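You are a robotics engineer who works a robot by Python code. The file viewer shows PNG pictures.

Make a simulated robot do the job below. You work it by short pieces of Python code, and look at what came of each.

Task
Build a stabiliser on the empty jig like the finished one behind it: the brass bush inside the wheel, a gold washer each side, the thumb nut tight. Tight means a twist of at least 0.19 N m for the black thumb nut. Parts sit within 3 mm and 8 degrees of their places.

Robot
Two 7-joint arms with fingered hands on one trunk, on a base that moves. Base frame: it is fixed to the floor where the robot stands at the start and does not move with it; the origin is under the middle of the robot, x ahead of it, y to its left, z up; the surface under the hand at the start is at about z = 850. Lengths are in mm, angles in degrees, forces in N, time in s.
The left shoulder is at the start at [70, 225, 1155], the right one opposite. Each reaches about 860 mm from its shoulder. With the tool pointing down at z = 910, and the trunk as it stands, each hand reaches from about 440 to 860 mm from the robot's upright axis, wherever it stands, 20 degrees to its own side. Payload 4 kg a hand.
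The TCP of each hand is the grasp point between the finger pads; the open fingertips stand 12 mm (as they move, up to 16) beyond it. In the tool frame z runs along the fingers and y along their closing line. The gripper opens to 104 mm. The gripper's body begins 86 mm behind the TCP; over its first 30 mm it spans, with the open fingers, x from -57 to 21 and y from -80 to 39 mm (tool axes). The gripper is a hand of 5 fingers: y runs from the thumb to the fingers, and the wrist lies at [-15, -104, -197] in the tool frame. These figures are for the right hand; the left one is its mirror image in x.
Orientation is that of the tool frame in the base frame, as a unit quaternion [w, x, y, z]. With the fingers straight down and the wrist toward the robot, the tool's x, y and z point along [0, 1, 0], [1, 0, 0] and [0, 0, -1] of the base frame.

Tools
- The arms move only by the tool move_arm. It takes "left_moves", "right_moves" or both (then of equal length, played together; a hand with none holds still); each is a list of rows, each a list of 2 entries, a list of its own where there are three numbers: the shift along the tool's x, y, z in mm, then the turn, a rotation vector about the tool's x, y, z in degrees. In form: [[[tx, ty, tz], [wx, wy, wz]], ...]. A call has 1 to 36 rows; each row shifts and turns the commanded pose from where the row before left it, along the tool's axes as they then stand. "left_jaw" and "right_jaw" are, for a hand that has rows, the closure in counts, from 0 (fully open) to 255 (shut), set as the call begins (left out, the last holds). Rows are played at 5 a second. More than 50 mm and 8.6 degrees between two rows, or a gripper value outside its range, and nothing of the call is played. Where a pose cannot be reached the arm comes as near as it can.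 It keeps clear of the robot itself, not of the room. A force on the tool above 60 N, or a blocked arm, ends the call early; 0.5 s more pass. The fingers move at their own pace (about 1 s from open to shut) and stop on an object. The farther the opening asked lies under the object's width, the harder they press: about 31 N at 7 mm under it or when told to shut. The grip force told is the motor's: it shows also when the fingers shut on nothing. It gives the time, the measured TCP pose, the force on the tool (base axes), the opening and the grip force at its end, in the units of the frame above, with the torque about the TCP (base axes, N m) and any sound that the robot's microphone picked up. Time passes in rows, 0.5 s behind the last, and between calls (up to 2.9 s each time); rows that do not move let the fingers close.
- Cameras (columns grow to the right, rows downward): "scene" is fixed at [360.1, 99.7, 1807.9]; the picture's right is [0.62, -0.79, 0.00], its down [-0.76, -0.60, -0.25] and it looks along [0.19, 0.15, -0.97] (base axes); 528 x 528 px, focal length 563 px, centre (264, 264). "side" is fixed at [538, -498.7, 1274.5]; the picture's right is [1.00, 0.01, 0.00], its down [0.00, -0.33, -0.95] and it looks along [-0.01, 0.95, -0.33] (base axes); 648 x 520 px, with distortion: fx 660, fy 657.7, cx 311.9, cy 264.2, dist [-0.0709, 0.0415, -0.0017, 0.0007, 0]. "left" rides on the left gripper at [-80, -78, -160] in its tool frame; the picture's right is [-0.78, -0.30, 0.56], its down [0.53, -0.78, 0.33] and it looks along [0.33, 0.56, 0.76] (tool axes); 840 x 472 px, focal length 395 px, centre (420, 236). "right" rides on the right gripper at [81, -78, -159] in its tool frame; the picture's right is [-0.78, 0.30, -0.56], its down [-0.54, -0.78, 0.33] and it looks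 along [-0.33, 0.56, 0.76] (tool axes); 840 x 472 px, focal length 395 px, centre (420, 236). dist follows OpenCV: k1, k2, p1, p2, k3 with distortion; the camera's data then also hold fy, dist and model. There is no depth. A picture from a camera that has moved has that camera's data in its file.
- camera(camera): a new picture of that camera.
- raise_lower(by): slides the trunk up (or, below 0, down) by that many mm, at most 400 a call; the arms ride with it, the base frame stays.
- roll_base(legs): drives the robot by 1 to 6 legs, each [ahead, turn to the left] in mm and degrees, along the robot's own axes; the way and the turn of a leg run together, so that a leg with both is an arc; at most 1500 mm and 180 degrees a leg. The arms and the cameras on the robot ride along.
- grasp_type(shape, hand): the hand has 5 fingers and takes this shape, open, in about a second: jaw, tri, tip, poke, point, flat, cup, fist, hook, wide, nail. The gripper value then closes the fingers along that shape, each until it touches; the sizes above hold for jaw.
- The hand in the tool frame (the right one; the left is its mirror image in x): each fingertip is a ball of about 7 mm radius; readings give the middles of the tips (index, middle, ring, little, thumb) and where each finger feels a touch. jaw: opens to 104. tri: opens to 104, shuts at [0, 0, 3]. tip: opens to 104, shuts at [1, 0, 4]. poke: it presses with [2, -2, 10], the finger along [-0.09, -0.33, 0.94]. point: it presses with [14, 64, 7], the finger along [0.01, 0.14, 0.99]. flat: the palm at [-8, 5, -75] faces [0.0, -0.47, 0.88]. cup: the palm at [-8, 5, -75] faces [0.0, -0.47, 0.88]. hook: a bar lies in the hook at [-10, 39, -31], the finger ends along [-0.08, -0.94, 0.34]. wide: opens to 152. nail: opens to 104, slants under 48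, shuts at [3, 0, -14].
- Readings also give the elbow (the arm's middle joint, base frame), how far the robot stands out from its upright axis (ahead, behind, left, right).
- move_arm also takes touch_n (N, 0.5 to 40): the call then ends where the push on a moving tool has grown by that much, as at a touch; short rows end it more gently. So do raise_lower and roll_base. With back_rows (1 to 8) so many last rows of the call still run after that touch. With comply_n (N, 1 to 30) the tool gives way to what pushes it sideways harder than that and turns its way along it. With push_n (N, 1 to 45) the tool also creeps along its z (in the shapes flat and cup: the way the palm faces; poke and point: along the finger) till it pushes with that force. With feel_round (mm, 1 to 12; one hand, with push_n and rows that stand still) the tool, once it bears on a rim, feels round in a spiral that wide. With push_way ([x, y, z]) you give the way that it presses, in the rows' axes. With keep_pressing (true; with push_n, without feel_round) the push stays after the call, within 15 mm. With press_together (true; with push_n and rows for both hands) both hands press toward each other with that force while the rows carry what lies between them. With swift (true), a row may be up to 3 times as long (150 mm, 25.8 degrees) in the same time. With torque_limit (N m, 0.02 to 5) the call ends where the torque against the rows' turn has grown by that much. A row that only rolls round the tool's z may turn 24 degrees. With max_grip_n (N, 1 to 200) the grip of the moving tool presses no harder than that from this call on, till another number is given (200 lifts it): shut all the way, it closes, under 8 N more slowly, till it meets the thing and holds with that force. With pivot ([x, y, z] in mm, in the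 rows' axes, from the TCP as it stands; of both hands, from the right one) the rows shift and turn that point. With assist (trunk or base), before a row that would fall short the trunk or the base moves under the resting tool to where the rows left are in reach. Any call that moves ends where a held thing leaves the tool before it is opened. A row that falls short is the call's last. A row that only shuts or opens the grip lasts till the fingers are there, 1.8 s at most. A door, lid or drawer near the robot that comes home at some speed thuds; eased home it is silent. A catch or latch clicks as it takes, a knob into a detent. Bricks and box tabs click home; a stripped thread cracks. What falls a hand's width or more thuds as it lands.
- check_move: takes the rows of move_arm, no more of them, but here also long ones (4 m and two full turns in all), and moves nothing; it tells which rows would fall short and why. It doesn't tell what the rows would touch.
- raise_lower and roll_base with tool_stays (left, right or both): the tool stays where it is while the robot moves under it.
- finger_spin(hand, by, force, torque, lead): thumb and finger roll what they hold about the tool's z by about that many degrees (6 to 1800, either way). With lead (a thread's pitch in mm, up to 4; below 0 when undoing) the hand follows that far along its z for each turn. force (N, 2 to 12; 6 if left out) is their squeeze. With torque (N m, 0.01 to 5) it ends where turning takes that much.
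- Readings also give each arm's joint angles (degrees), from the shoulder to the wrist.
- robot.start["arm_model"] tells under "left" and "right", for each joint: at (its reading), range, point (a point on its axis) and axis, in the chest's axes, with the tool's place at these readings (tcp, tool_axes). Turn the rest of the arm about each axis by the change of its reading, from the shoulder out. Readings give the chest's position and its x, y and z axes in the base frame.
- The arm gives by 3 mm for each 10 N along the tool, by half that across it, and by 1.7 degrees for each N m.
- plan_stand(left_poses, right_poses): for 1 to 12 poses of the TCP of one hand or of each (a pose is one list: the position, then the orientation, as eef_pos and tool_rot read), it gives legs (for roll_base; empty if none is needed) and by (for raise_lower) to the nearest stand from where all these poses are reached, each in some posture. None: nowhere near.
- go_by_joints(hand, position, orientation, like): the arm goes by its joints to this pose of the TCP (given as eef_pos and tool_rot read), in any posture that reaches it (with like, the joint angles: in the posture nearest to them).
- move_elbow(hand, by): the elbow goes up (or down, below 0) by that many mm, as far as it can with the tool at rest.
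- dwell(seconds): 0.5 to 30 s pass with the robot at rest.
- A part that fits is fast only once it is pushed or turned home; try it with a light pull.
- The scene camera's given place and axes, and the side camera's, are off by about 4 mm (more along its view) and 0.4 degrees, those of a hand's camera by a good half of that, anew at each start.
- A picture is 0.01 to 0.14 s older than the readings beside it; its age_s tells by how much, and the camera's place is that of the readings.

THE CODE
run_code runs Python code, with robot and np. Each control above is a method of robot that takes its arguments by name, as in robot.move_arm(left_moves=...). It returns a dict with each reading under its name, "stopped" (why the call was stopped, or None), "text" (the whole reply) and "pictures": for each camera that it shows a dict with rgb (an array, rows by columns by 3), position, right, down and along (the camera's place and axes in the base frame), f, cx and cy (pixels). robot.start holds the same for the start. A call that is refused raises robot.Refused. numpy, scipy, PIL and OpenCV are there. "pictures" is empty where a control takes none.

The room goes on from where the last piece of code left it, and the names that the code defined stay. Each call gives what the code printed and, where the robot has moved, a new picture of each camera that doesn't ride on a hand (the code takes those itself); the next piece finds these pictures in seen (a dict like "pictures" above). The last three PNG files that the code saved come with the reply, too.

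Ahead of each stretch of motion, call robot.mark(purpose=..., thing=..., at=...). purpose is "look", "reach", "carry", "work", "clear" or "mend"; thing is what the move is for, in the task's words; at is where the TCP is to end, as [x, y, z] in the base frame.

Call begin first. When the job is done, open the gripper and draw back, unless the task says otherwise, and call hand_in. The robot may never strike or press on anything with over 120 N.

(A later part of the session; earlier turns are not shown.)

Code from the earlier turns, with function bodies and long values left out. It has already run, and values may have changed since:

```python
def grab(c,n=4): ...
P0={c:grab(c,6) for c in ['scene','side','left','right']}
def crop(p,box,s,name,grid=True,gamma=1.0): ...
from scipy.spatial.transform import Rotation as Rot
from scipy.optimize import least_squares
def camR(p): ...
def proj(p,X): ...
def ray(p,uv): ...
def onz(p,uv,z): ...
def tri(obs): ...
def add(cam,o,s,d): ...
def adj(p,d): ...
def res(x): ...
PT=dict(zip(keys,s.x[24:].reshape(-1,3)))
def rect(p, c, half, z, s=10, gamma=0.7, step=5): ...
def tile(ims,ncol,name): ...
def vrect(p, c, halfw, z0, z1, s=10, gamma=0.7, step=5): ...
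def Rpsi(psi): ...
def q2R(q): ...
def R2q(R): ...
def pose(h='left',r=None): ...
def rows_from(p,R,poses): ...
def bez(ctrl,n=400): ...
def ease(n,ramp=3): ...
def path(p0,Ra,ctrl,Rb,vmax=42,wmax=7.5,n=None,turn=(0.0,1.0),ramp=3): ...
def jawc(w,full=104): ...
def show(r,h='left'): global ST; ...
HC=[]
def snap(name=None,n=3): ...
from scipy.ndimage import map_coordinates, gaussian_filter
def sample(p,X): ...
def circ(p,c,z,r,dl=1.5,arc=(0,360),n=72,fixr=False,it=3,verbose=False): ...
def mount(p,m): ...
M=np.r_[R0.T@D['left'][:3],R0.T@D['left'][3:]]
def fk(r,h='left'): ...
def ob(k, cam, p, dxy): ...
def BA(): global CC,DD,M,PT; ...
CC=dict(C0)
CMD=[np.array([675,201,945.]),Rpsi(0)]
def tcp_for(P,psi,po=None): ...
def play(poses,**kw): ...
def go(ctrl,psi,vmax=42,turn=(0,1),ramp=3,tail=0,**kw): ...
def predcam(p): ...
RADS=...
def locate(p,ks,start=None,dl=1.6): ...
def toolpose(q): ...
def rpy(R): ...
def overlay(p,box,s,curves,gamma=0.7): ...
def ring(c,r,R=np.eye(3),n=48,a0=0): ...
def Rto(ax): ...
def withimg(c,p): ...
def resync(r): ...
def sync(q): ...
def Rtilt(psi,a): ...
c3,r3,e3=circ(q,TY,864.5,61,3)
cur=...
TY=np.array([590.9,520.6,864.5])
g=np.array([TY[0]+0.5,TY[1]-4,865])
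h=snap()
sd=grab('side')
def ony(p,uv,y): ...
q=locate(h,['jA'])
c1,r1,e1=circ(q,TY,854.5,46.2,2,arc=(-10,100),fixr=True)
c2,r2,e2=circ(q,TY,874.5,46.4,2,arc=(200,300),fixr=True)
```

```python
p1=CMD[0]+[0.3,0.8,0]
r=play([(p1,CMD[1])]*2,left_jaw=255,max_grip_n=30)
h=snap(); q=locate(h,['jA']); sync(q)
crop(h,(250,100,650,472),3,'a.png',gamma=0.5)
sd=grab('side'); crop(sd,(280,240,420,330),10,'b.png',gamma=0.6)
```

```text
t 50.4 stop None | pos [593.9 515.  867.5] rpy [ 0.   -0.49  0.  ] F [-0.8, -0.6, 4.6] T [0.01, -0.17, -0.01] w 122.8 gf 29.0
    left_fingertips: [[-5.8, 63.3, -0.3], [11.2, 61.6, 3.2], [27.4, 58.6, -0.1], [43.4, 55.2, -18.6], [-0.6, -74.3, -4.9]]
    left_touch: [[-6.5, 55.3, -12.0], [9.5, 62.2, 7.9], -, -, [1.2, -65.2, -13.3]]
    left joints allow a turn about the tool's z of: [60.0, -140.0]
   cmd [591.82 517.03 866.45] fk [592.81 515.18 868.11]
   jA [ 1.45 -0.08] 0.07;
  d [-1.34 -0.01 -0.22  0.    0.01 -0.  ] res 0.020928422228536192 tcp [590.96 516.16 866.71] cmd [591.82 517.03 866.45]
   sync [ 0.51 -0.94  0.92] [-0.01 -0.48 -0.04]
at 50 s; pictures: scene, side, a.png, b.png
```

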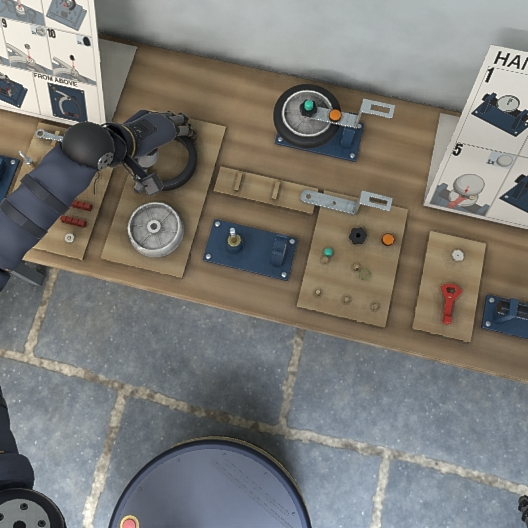

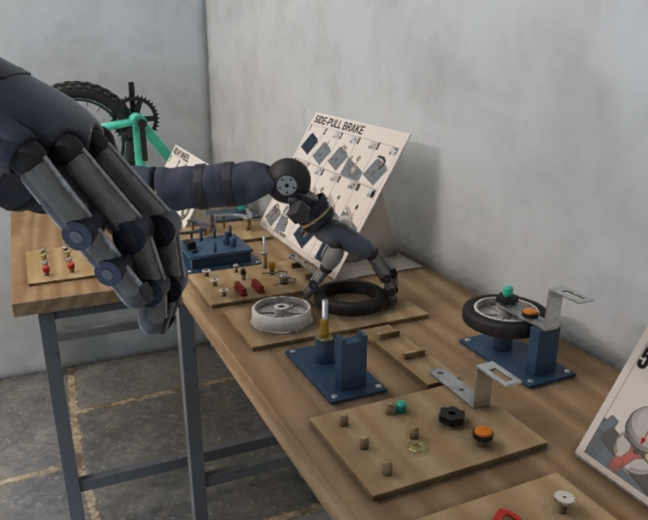

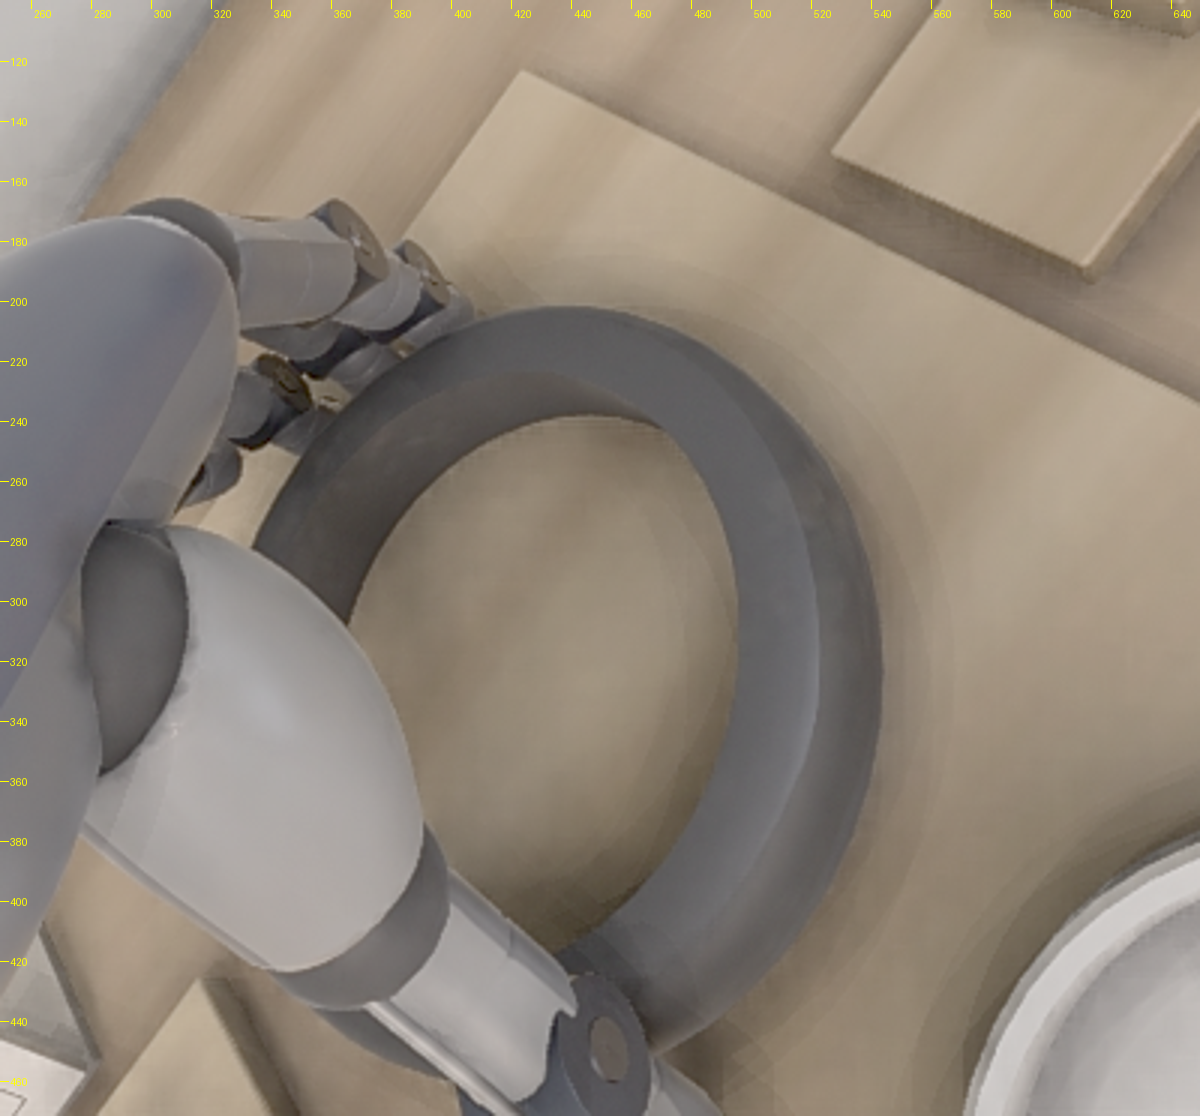

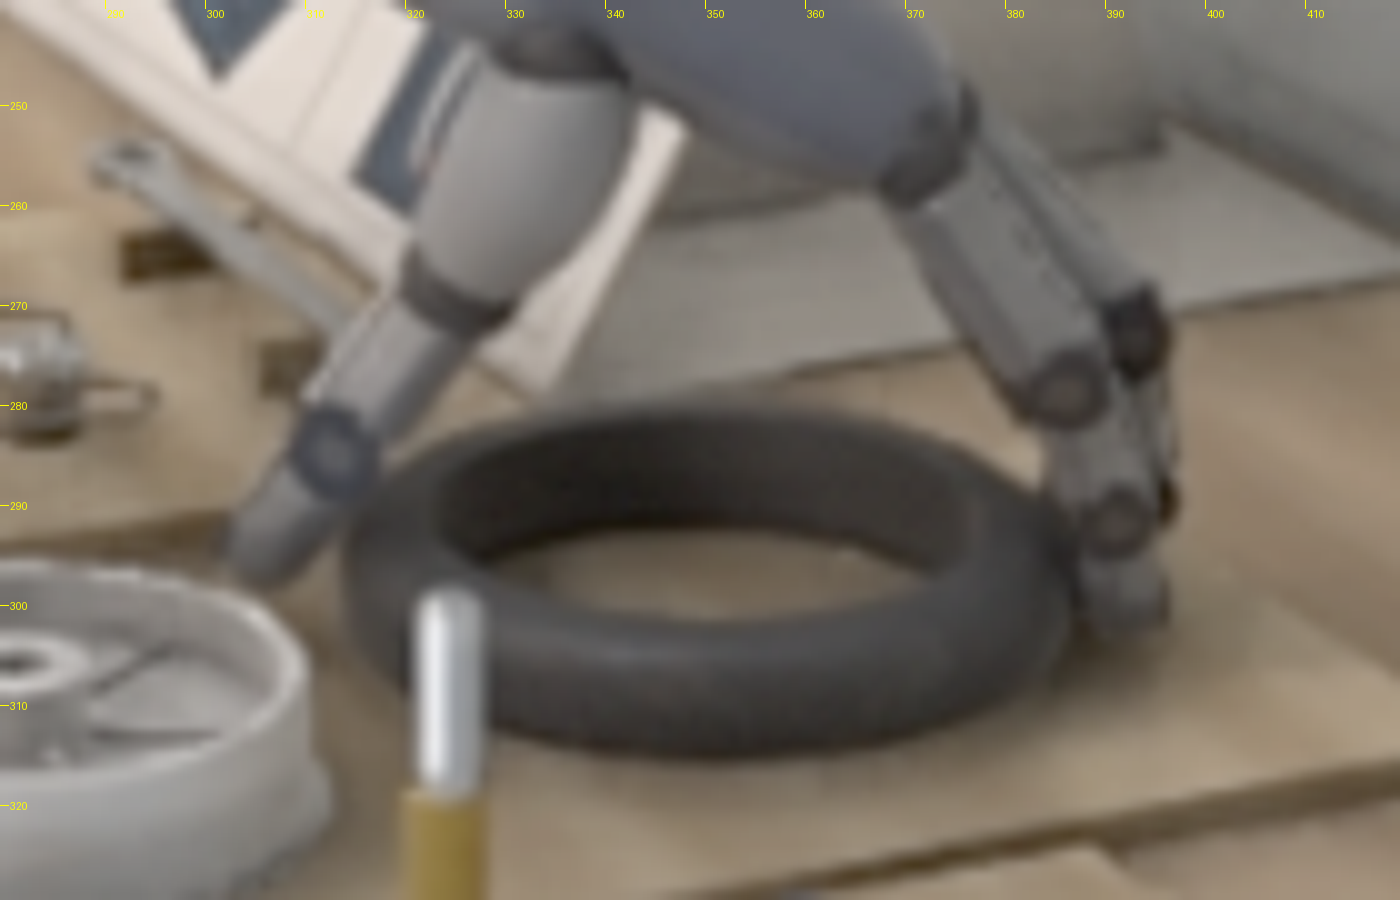

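```python
robot.mark(purpose='carry',thing='tyre',at=[484,440,870])
p0=CMD[0].copy()
r=play([(p0+[0,0,z],CMD[1]) for z in (2,5,9,12)])
h=snap(); q=locate(h,['jA']); sync(q)
crop(h,(250,100,650,472),3,'a.png',gamma=0.5)
sd=grab('side'); crop(sd,(280,240,420,330),10,'b.png',gamma=0.6)
```

```text
t 51.7 stop None | pos [592.3 515.4 877. ] rpy [0.   0.16 0.  ] F [-0.3, -0.3, -1.3] T [0.0, -0.01, 0.0] w 108.6 gf 30.1
    left_fingertips: [[-6.9, 62.2, 0.0], [11.1, 63.4, 2.5], [27.8, 59.2, -0.5], [44.0, 54.5, -17.1], [-0.8, -69.6, -2.5]]
    left_touch: [[-7.9, 56.8, -9.7], [8.8, 58.8, 2.2], [27.2, 53.9, 0.2], -, [-1.0, -62.6, -8.6]]
    left joints allow a turn about the tool's z of: [60.0, -140.0]
   cmd [592.33 516.09 879.38] fk [592.16 514.97 877.01]
   jA [-0.45  1.34] 0.06;
  d [ 0.33 -1.14  0.37 -0.01 -0.01 -0.  ] res 0.02458058154959986 tcp [592.12 516.82 877.44] cmd [592.33 516.09 879.38]
   sync [-0.7   0.33 -2.4 ] [-0.14  0.18 -0.02]
at 52 s; pictures: scene, side, a.png, b.png
```

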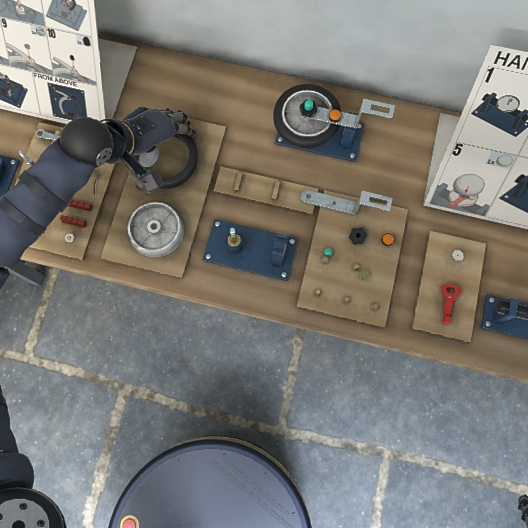

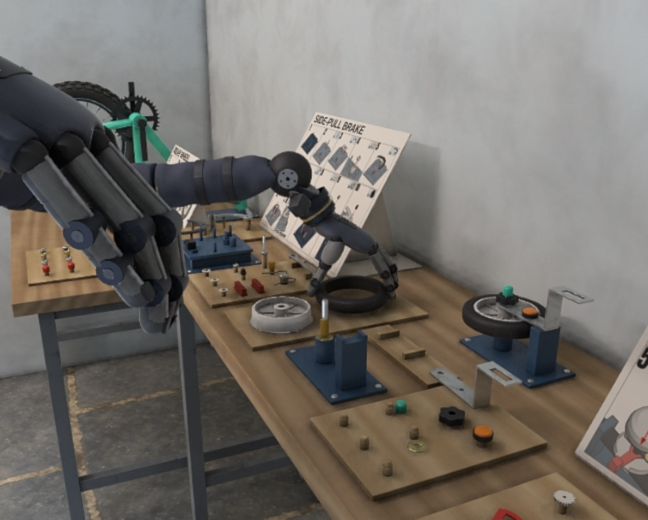

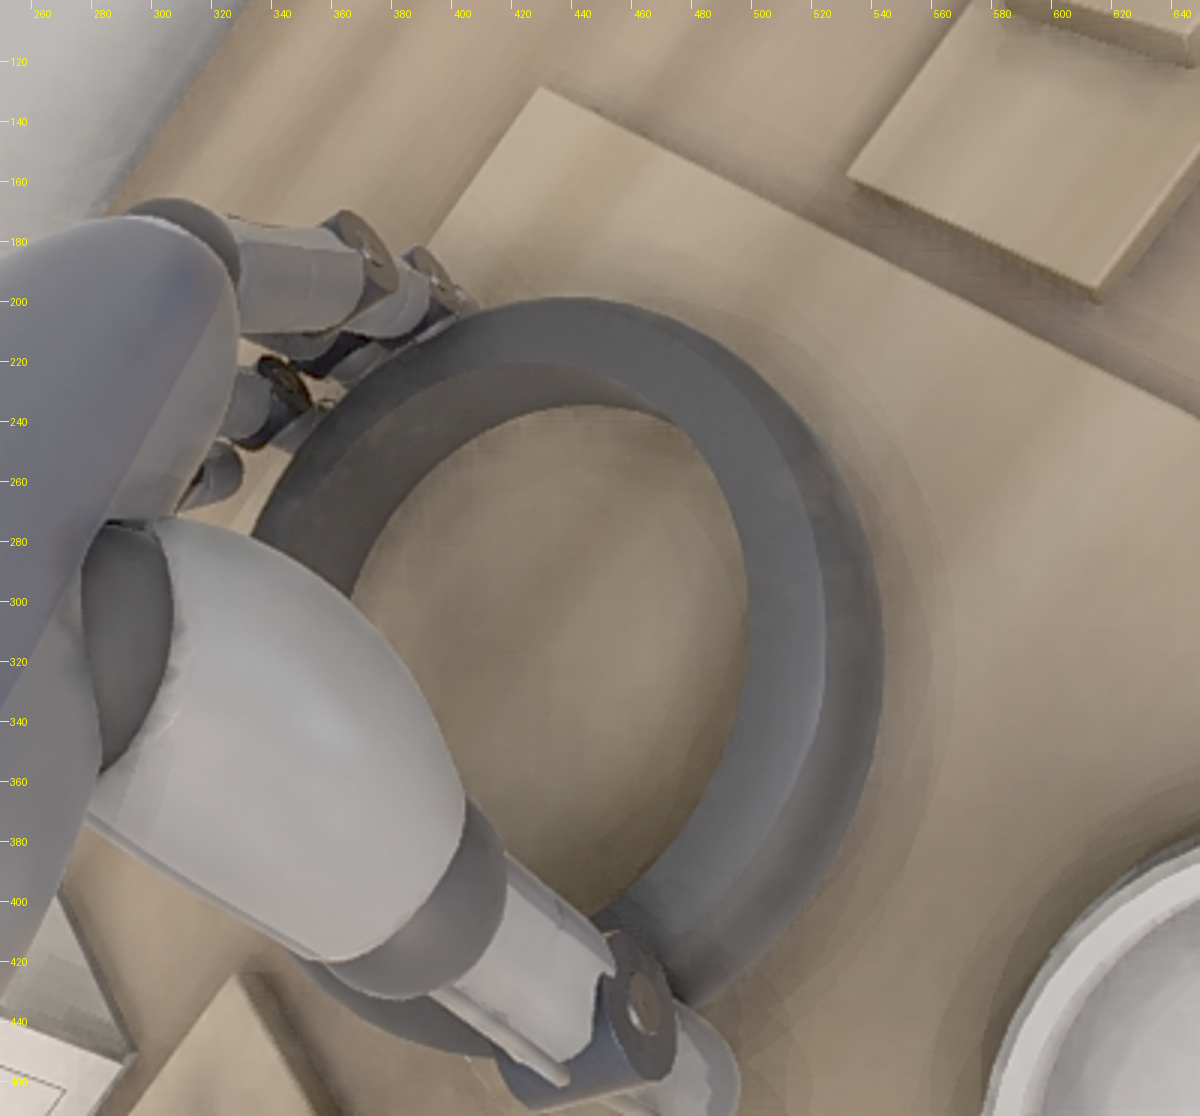

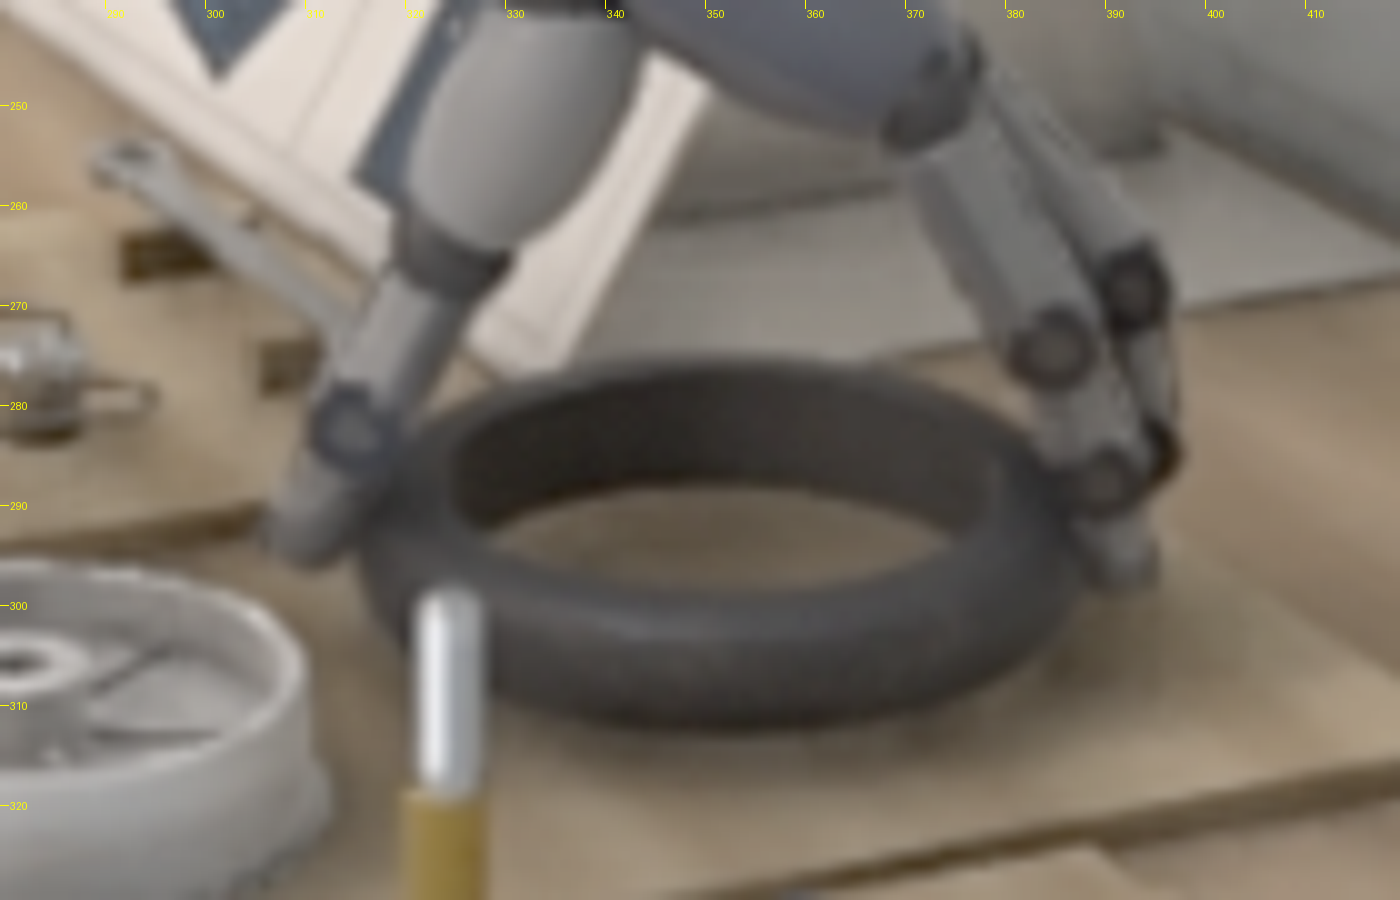

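```python
def edge_obs(p,X,Xn,dpx,sm=1.0):
    uv=proj(p,X); un=proj(p,Xn)-uv
    t=np.gradient(uv,axis=0); nrm=np.stack([-t[:,1],t[:,0]],1); nrm/=np.linalg.norm(nrm,axis=1,keepdims=True)
    s=np.linspace(-dpx,dpx,int(dpx*10)+1); S=uv[:,None,:]+nrm[:,None,:]*s[None,:,None]-0.5
    a=np.sqrt(p['rgb'].astype(float))
    v=np.stack([map_coordinates(a[...,k],[S[...,1].ravel(),S[...,0].ravel()],order=1,mode='nearest').reshape(S.shape[:2]) for k in range(3)],-1)
    g=np.linalg.norm(gaussian_filter(np.gradient(v,axis=1),(sm,3,0)),axis=2); k=g.argmax(1); ok=(k>0)&(k<len(s)-1)
    return uv+nrm*s[k][:,None],nrm,ok
def circpts(c,R,r,dz,arc,n=40):
    t=np.radians(np.linspace(arc[0],arc[1],n)); return np.array(c)+np.stack([r*np.cos(t),r*np.sin(t),0*t+dz],1)@R.T
def Rxy(a,b): return Rot.from_rotvec(np.radians([a,b,0])).as_matrix()
def fitpose(items,x0,ds=(6,4,2.5,1.5),prior=None):
    x=np.array(x0,float)
    for d in ds:
        ob=[]
        for p,r_,dz,arc,wt in items:
            X=circpts(x[:3],Rxy(*x[3:5]),r_,dz,arc); ob.append(edge_obs(p,X,X,d if p['f']<500 else max(d/2,1.2)))
        def f(y):
            o=[]
            for (p,r_,dz,arc,wt),(e,nr,ok) in zip(items,ob):
                o.append(wt*ok*((proj(p,circpts(y[:3],Rxy(*y[3:5]),r_,dz,arc))-e)*nr).sum(1))
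            if prior is not None: o.append((y-np.array(x0))*prior)
            return np.concatenate(o)
        s=least_squares(f,x,loss='cauchy',f_scale=0.3); x=s.x
    return x,float(np.median(np.abs(s.fun)))
def showfit(items,x): 
    return [(circpts(x[:3],Rxy(*x[3:5]),r_,dz,arc),'red') for p,r_,dz,arc,wt in items]
SS=withimg(CC['side'],sd)
qr=locate(HC[-3],['jA'])
for zt in (874,875,876,877): print(zt,circ(qr,[592,521.5],zt,46.4,2,arc=(190,310)))
print(circ(qr,[592,521.5],854.5,46.2,2,arc=(-10,110)))
S0=withimg(CC['side'],P0['side']); 
for dzb,dzt in ((-10,10),(-10,11)):
    it=[(qr,46.3,dzb,(-10,100),1),(qr,46.3,dzt,(190,310),1),(S0,46.3,dzb,(45,135),1),(S0,46.3,dzt,(190,350),1)]
    print(fitpose(it,[591.5,521,864.5,0,0]))
it=[(q,46.3,-10,(-10,100),1),(q,46.3,10.7,(190,310),1),(SS,46.3,-10,(45,135),1),(SS,46.3,10.7,(190,350),1)]
x,e=fitpose(it,[590,520,872,3,0]); print(x,e)
tile([overlay(q,(300,170,580,472),3,showfit(it[:2],x),0.5),overlay(SS,(300,260,400,330),9,showfit(it[2:],x),0.5)],2,'a.png')
```

```text
jA [-0.12  0.83] 0.05;
  d [ 0.05 -0.7   0.24 -0.01 -0.   -0.  ] res 0.012880937744654375 tcp [592.14 516.87 867.1 ] cmd [591.64 516.41 876.98]
874 (array([592.93, 522.98, 874.  ]), np.float64(46.96894035300941), 0.022061465374659382)
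875 (array([592.44, 522.43, 875.  ]), np.float64(46.70911327048579), 0.018439564212246747)
876 (array([591.86, 521.81, 876.  ]), np.float64(46.35248342508182), 0.0330895047487678)
877 (array([591.33, 521.24, 877.  ]), np.float64(46.06835856267961), 0.0255355808458003)
(array([592.01, 521.44, 854.5 ]), np.float64(46.38684048192055), 0.008820885426751912)
(array([592.47, 521.85, 864.22,  -0.91,   0.01]), 0.10323917295732188)
(array([592.58, 521.87, 863.73,  -0.37,  -0.23]), 0.09554897538054108)
[591.13 520.35 870.92   1.45  -0.69] 0.043592053116502716
at 52 s; pictures: a.png
```

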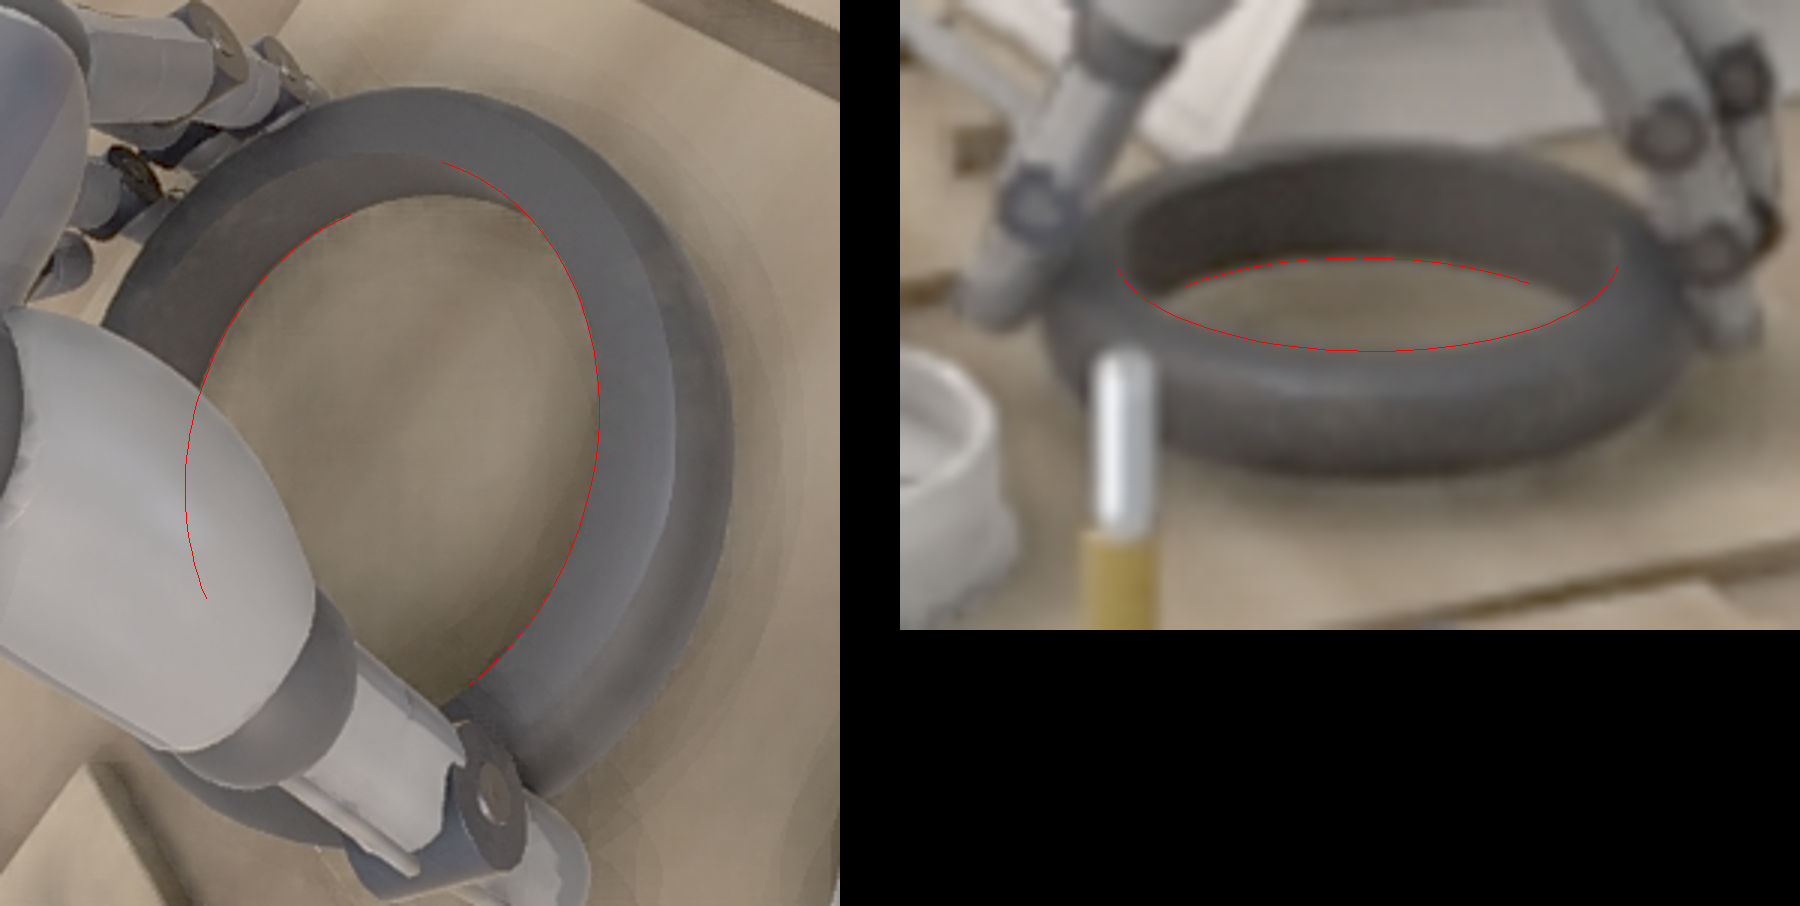

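```python
HUB=PT['hub'].copy()
dR=Rxy(1.8,-0.5).T
tgt=np.r_[HUB[:2],897.0]
newp=tgt+dR@(CMD[0]-x[:3]); newR=dR@CMD[1]
p0=CMD[0].copy()
r=go([p0+[0,0,26],p0+[-25,-17,42],newp+[20,14,16],newp],newR,vmax=26)
h=snap(); q=mount(h,M); sync(q)
sd=grab('side'); SS=withimg(CC['side'],sd)
crop(h,(250,100,650,472),3,'a.png',gamma=0.5)
crop(sd,(220,250,360,340),10,'b.png',gamma=0.6)
```

```text
t 54.0 stop None | pos [478.7 441.3 902.8] rpy [-1.7   0.73 -0.17] F [0.1, -1.2, -0.6] T [0.02, -0.03, 0.0] w 108.4 gf 29.8
    left_fingertips: [[-6.6, 62.2, -0.2], [11.0, 61.8, 2.7], [27.7, 58.7, 0.7], [43.0, 53.3, -16.6], [-1.4, -70.4, -2.0]]
    left_touch: [[-5.9, 57.2, -11.2], [10.9, 58.7, 2.8], [25.6, 53.6, 1.3], -, [-1.1, -63.3, -7.7]]
    left joints allow a turn about the tool's z of: [180.0, -150.0]
   cmd [479.28 440.66 903.17] fk [479.61 439.94 903.64]
   sync [-0.49  0.69 -0.46] [-1.63  0.69 -0.12]
at 54 s; pictures: scene, side, a.png, b.png
```

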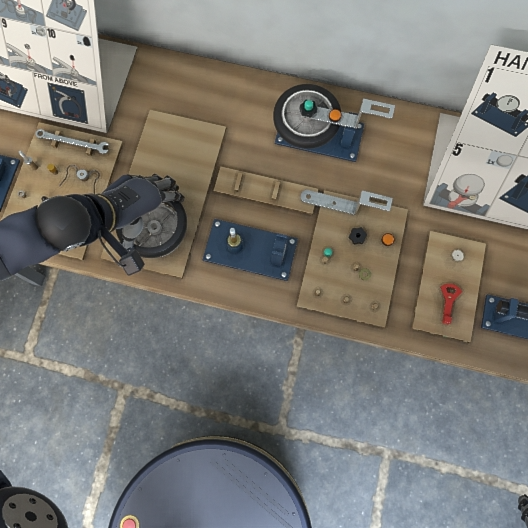

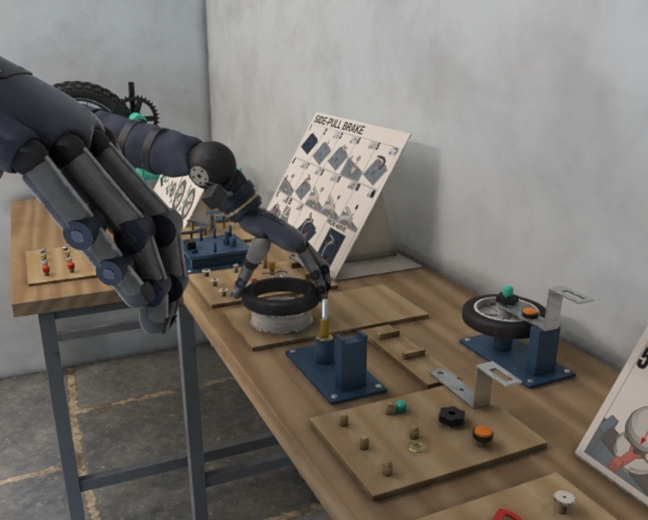

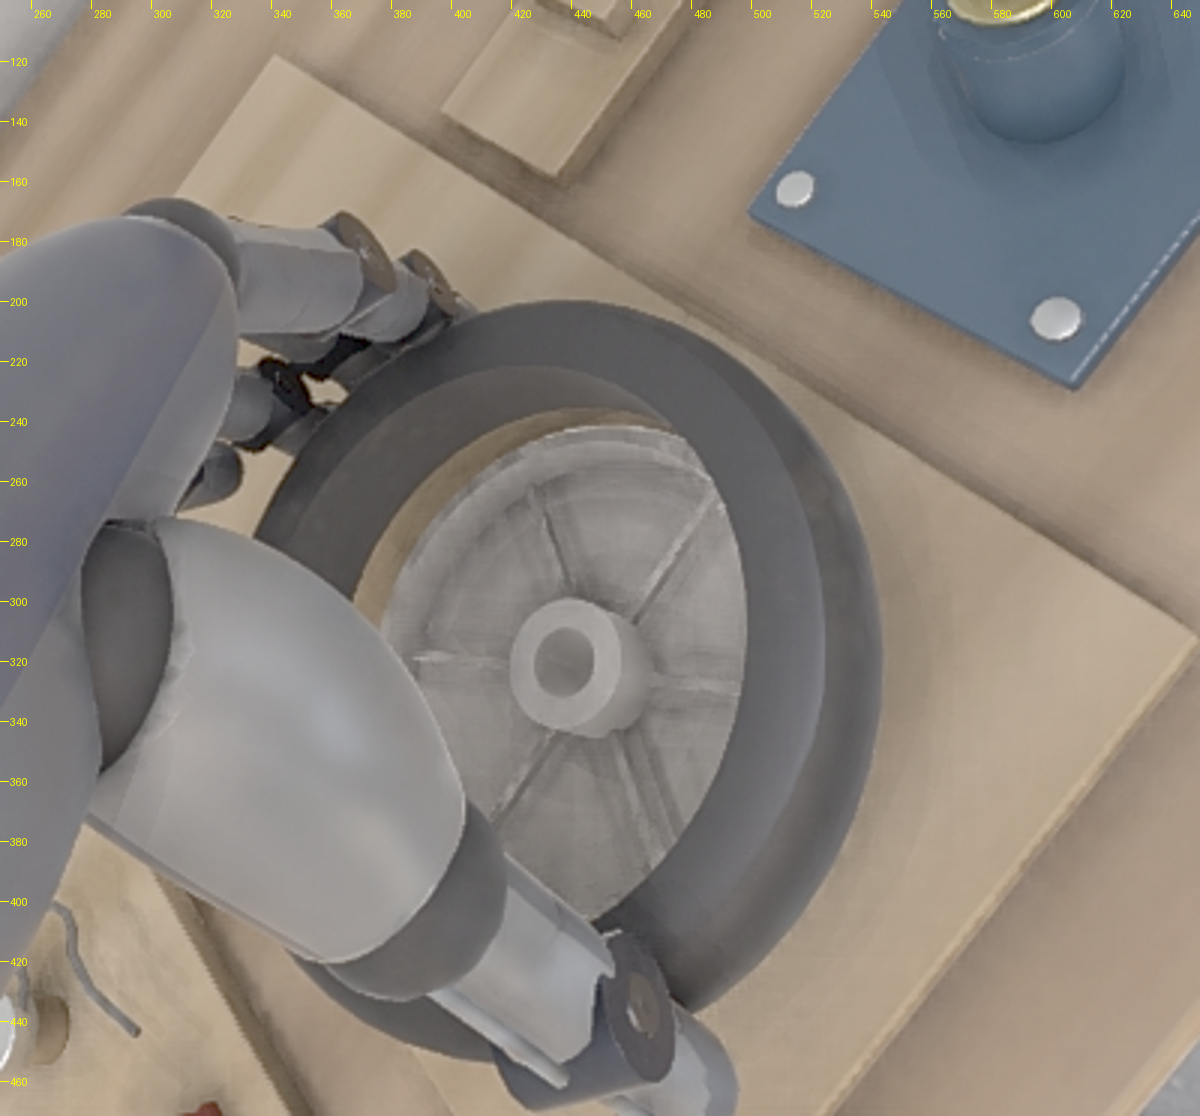

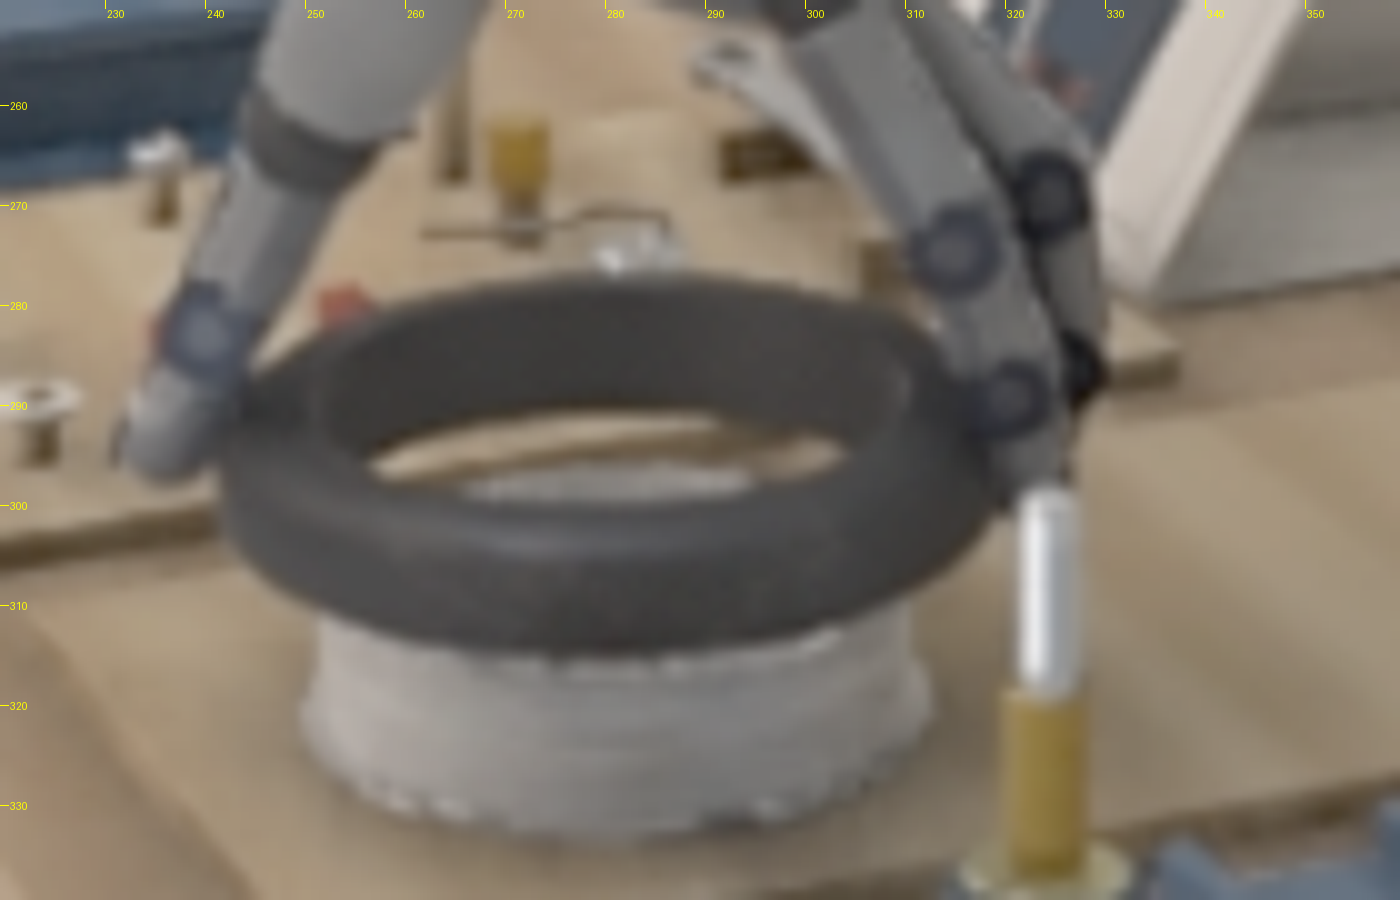

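```python
print(circ(q,HUB,HUB[2],6.0,1.2),circ(q,HUB,HUB[2],11.5,1.2))
RADS['hub']=6.1
q=locate(h,['jA','jB','hub']); sync(q)
hb,rr,e=circ(q,HUB,HUB[2],6.1,1.0); print(hb,rr)
it=[(q,46.3,-10.7,(-10,55),1),(q,46.3,10.7,(190,310),1),(q,46.3,10.7,(-30,55),0.5),(SS,46.3,-10.7,(45,135),1),(SS,46.3,10.7,(215,325),1)]
x,e=fitpose(it,[*HUB[:2],896.5,0,0],ds=(4,2.5,1.5,1.5)); print(x,e)
tile([overlay(q,(300,170,580,472),3,showfit(it[:3],x)+[(ring(hb,44),'lime'),(ring(hb,6.1),'lime')],0.5),overlay(SS,(230,260,330,340),9,showfit(it[3:],x),0.5)],2,'a.png')
```

```text
(array([477.9 , 444.73, 879.62]), np.float64(6.207654184026829), 0.03631125079666367) (array([477.88, 444.72, 879.62]), np.float64(11.509753905361205), 0.02541823294492843)
   jA [-0.8   0.35] 0.06;   jB [-0.73  0.24] 0.06;   hub [-0.81  0.3 ] 0.1;
  d [ 0.74 -0.25 -0.04 -0.   -0.01 -0.02] res 0.08068793451025158 tcp [479.92 440.77 902.7 ] cmd [478.79 441.35 902.71]
   sync [ 0.79 -0.28 -0.03] [-1.63  0.68 -0.14]
[478.69 444.44 879.62] 6.208088798175661
[478.3  445.04 897.3   -0.49  -0.38] 0.10094161309441452
at 54 s; pictures: a.png
```

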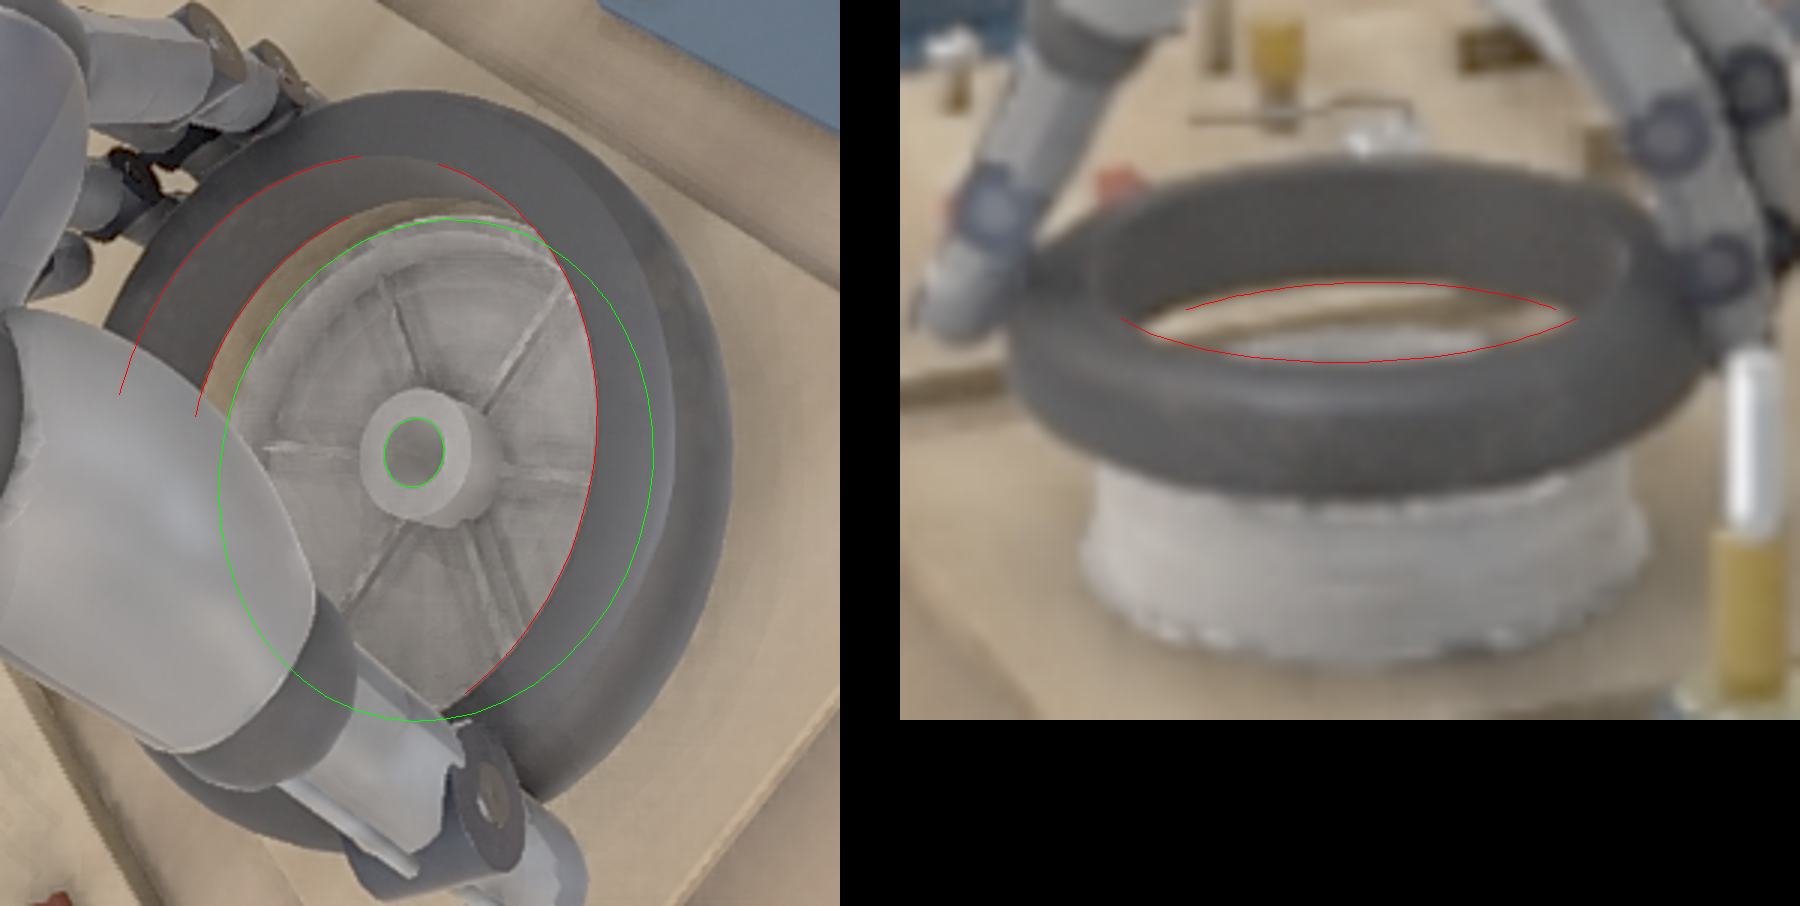

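```python
robot.mark(purpose='work',thing='tyre',at=[480,440,872])
p0=CMD[0]+[0.4,-0.6,0]
r=play([(p0-[0,0,z],CMD[1]) for z in [2,5,8,11,14,17,20,23,26,29,32,34]],touch_n=10)
h=snap(); q=locate(h,['jA','jB']); sync(q)
sd=grab('side'); SS=withimg(CC['side'],sd)
crop(h,(250,100,650,472),3,'a.png',gamma=0.5)
crop(sd,(220,250,360,340),10,'b.png',gamma=0.6)
```

```text
t 56.7 stop None | pos [480.5 439.9 874.3] rpy [-1.54  0.56 -0.17] F [-0.2, -0.8, 6.9] T [0.03, 0.1, -0.04] w 107.1 gf 29.4
    left_fingertips: [[-6.1, 63.4, 1.5], [11.0, 61.8, 2.7], [27.5, 57.5, 0.7], [43.0, 53.3, -16.6], [-2.3, -70.0, -2.1]]
    left_touch: [[-6.7, 57.3, -10.1], [10.4, 58.2, 2.7], [26.6, 53.5, 0.9], -, [-1.1, -62.0, -8.8]]
    left joints allow a turn about the tool's z of: [180.0, -150.0]
    heard: snap
   cmd [479.98 440.47 868.68] fk [479.89 440.06 873.2 ]
   jA [1.32 1.17] 0.05;   jB [1.47 0.95] 0.06;
  d [-1.22 -0.96 -0.22 -0.01  0.01 -0.03] res 0.2434289598222108 tcp [479.97 440.07 873.5 ] cmd [479.98 440.47 868.68]
   sync [-0.2  -0.1   4.86] [-1.66  0.59 -0.08]
at 57 s; pictures: scene, side, a.png, b.png
```

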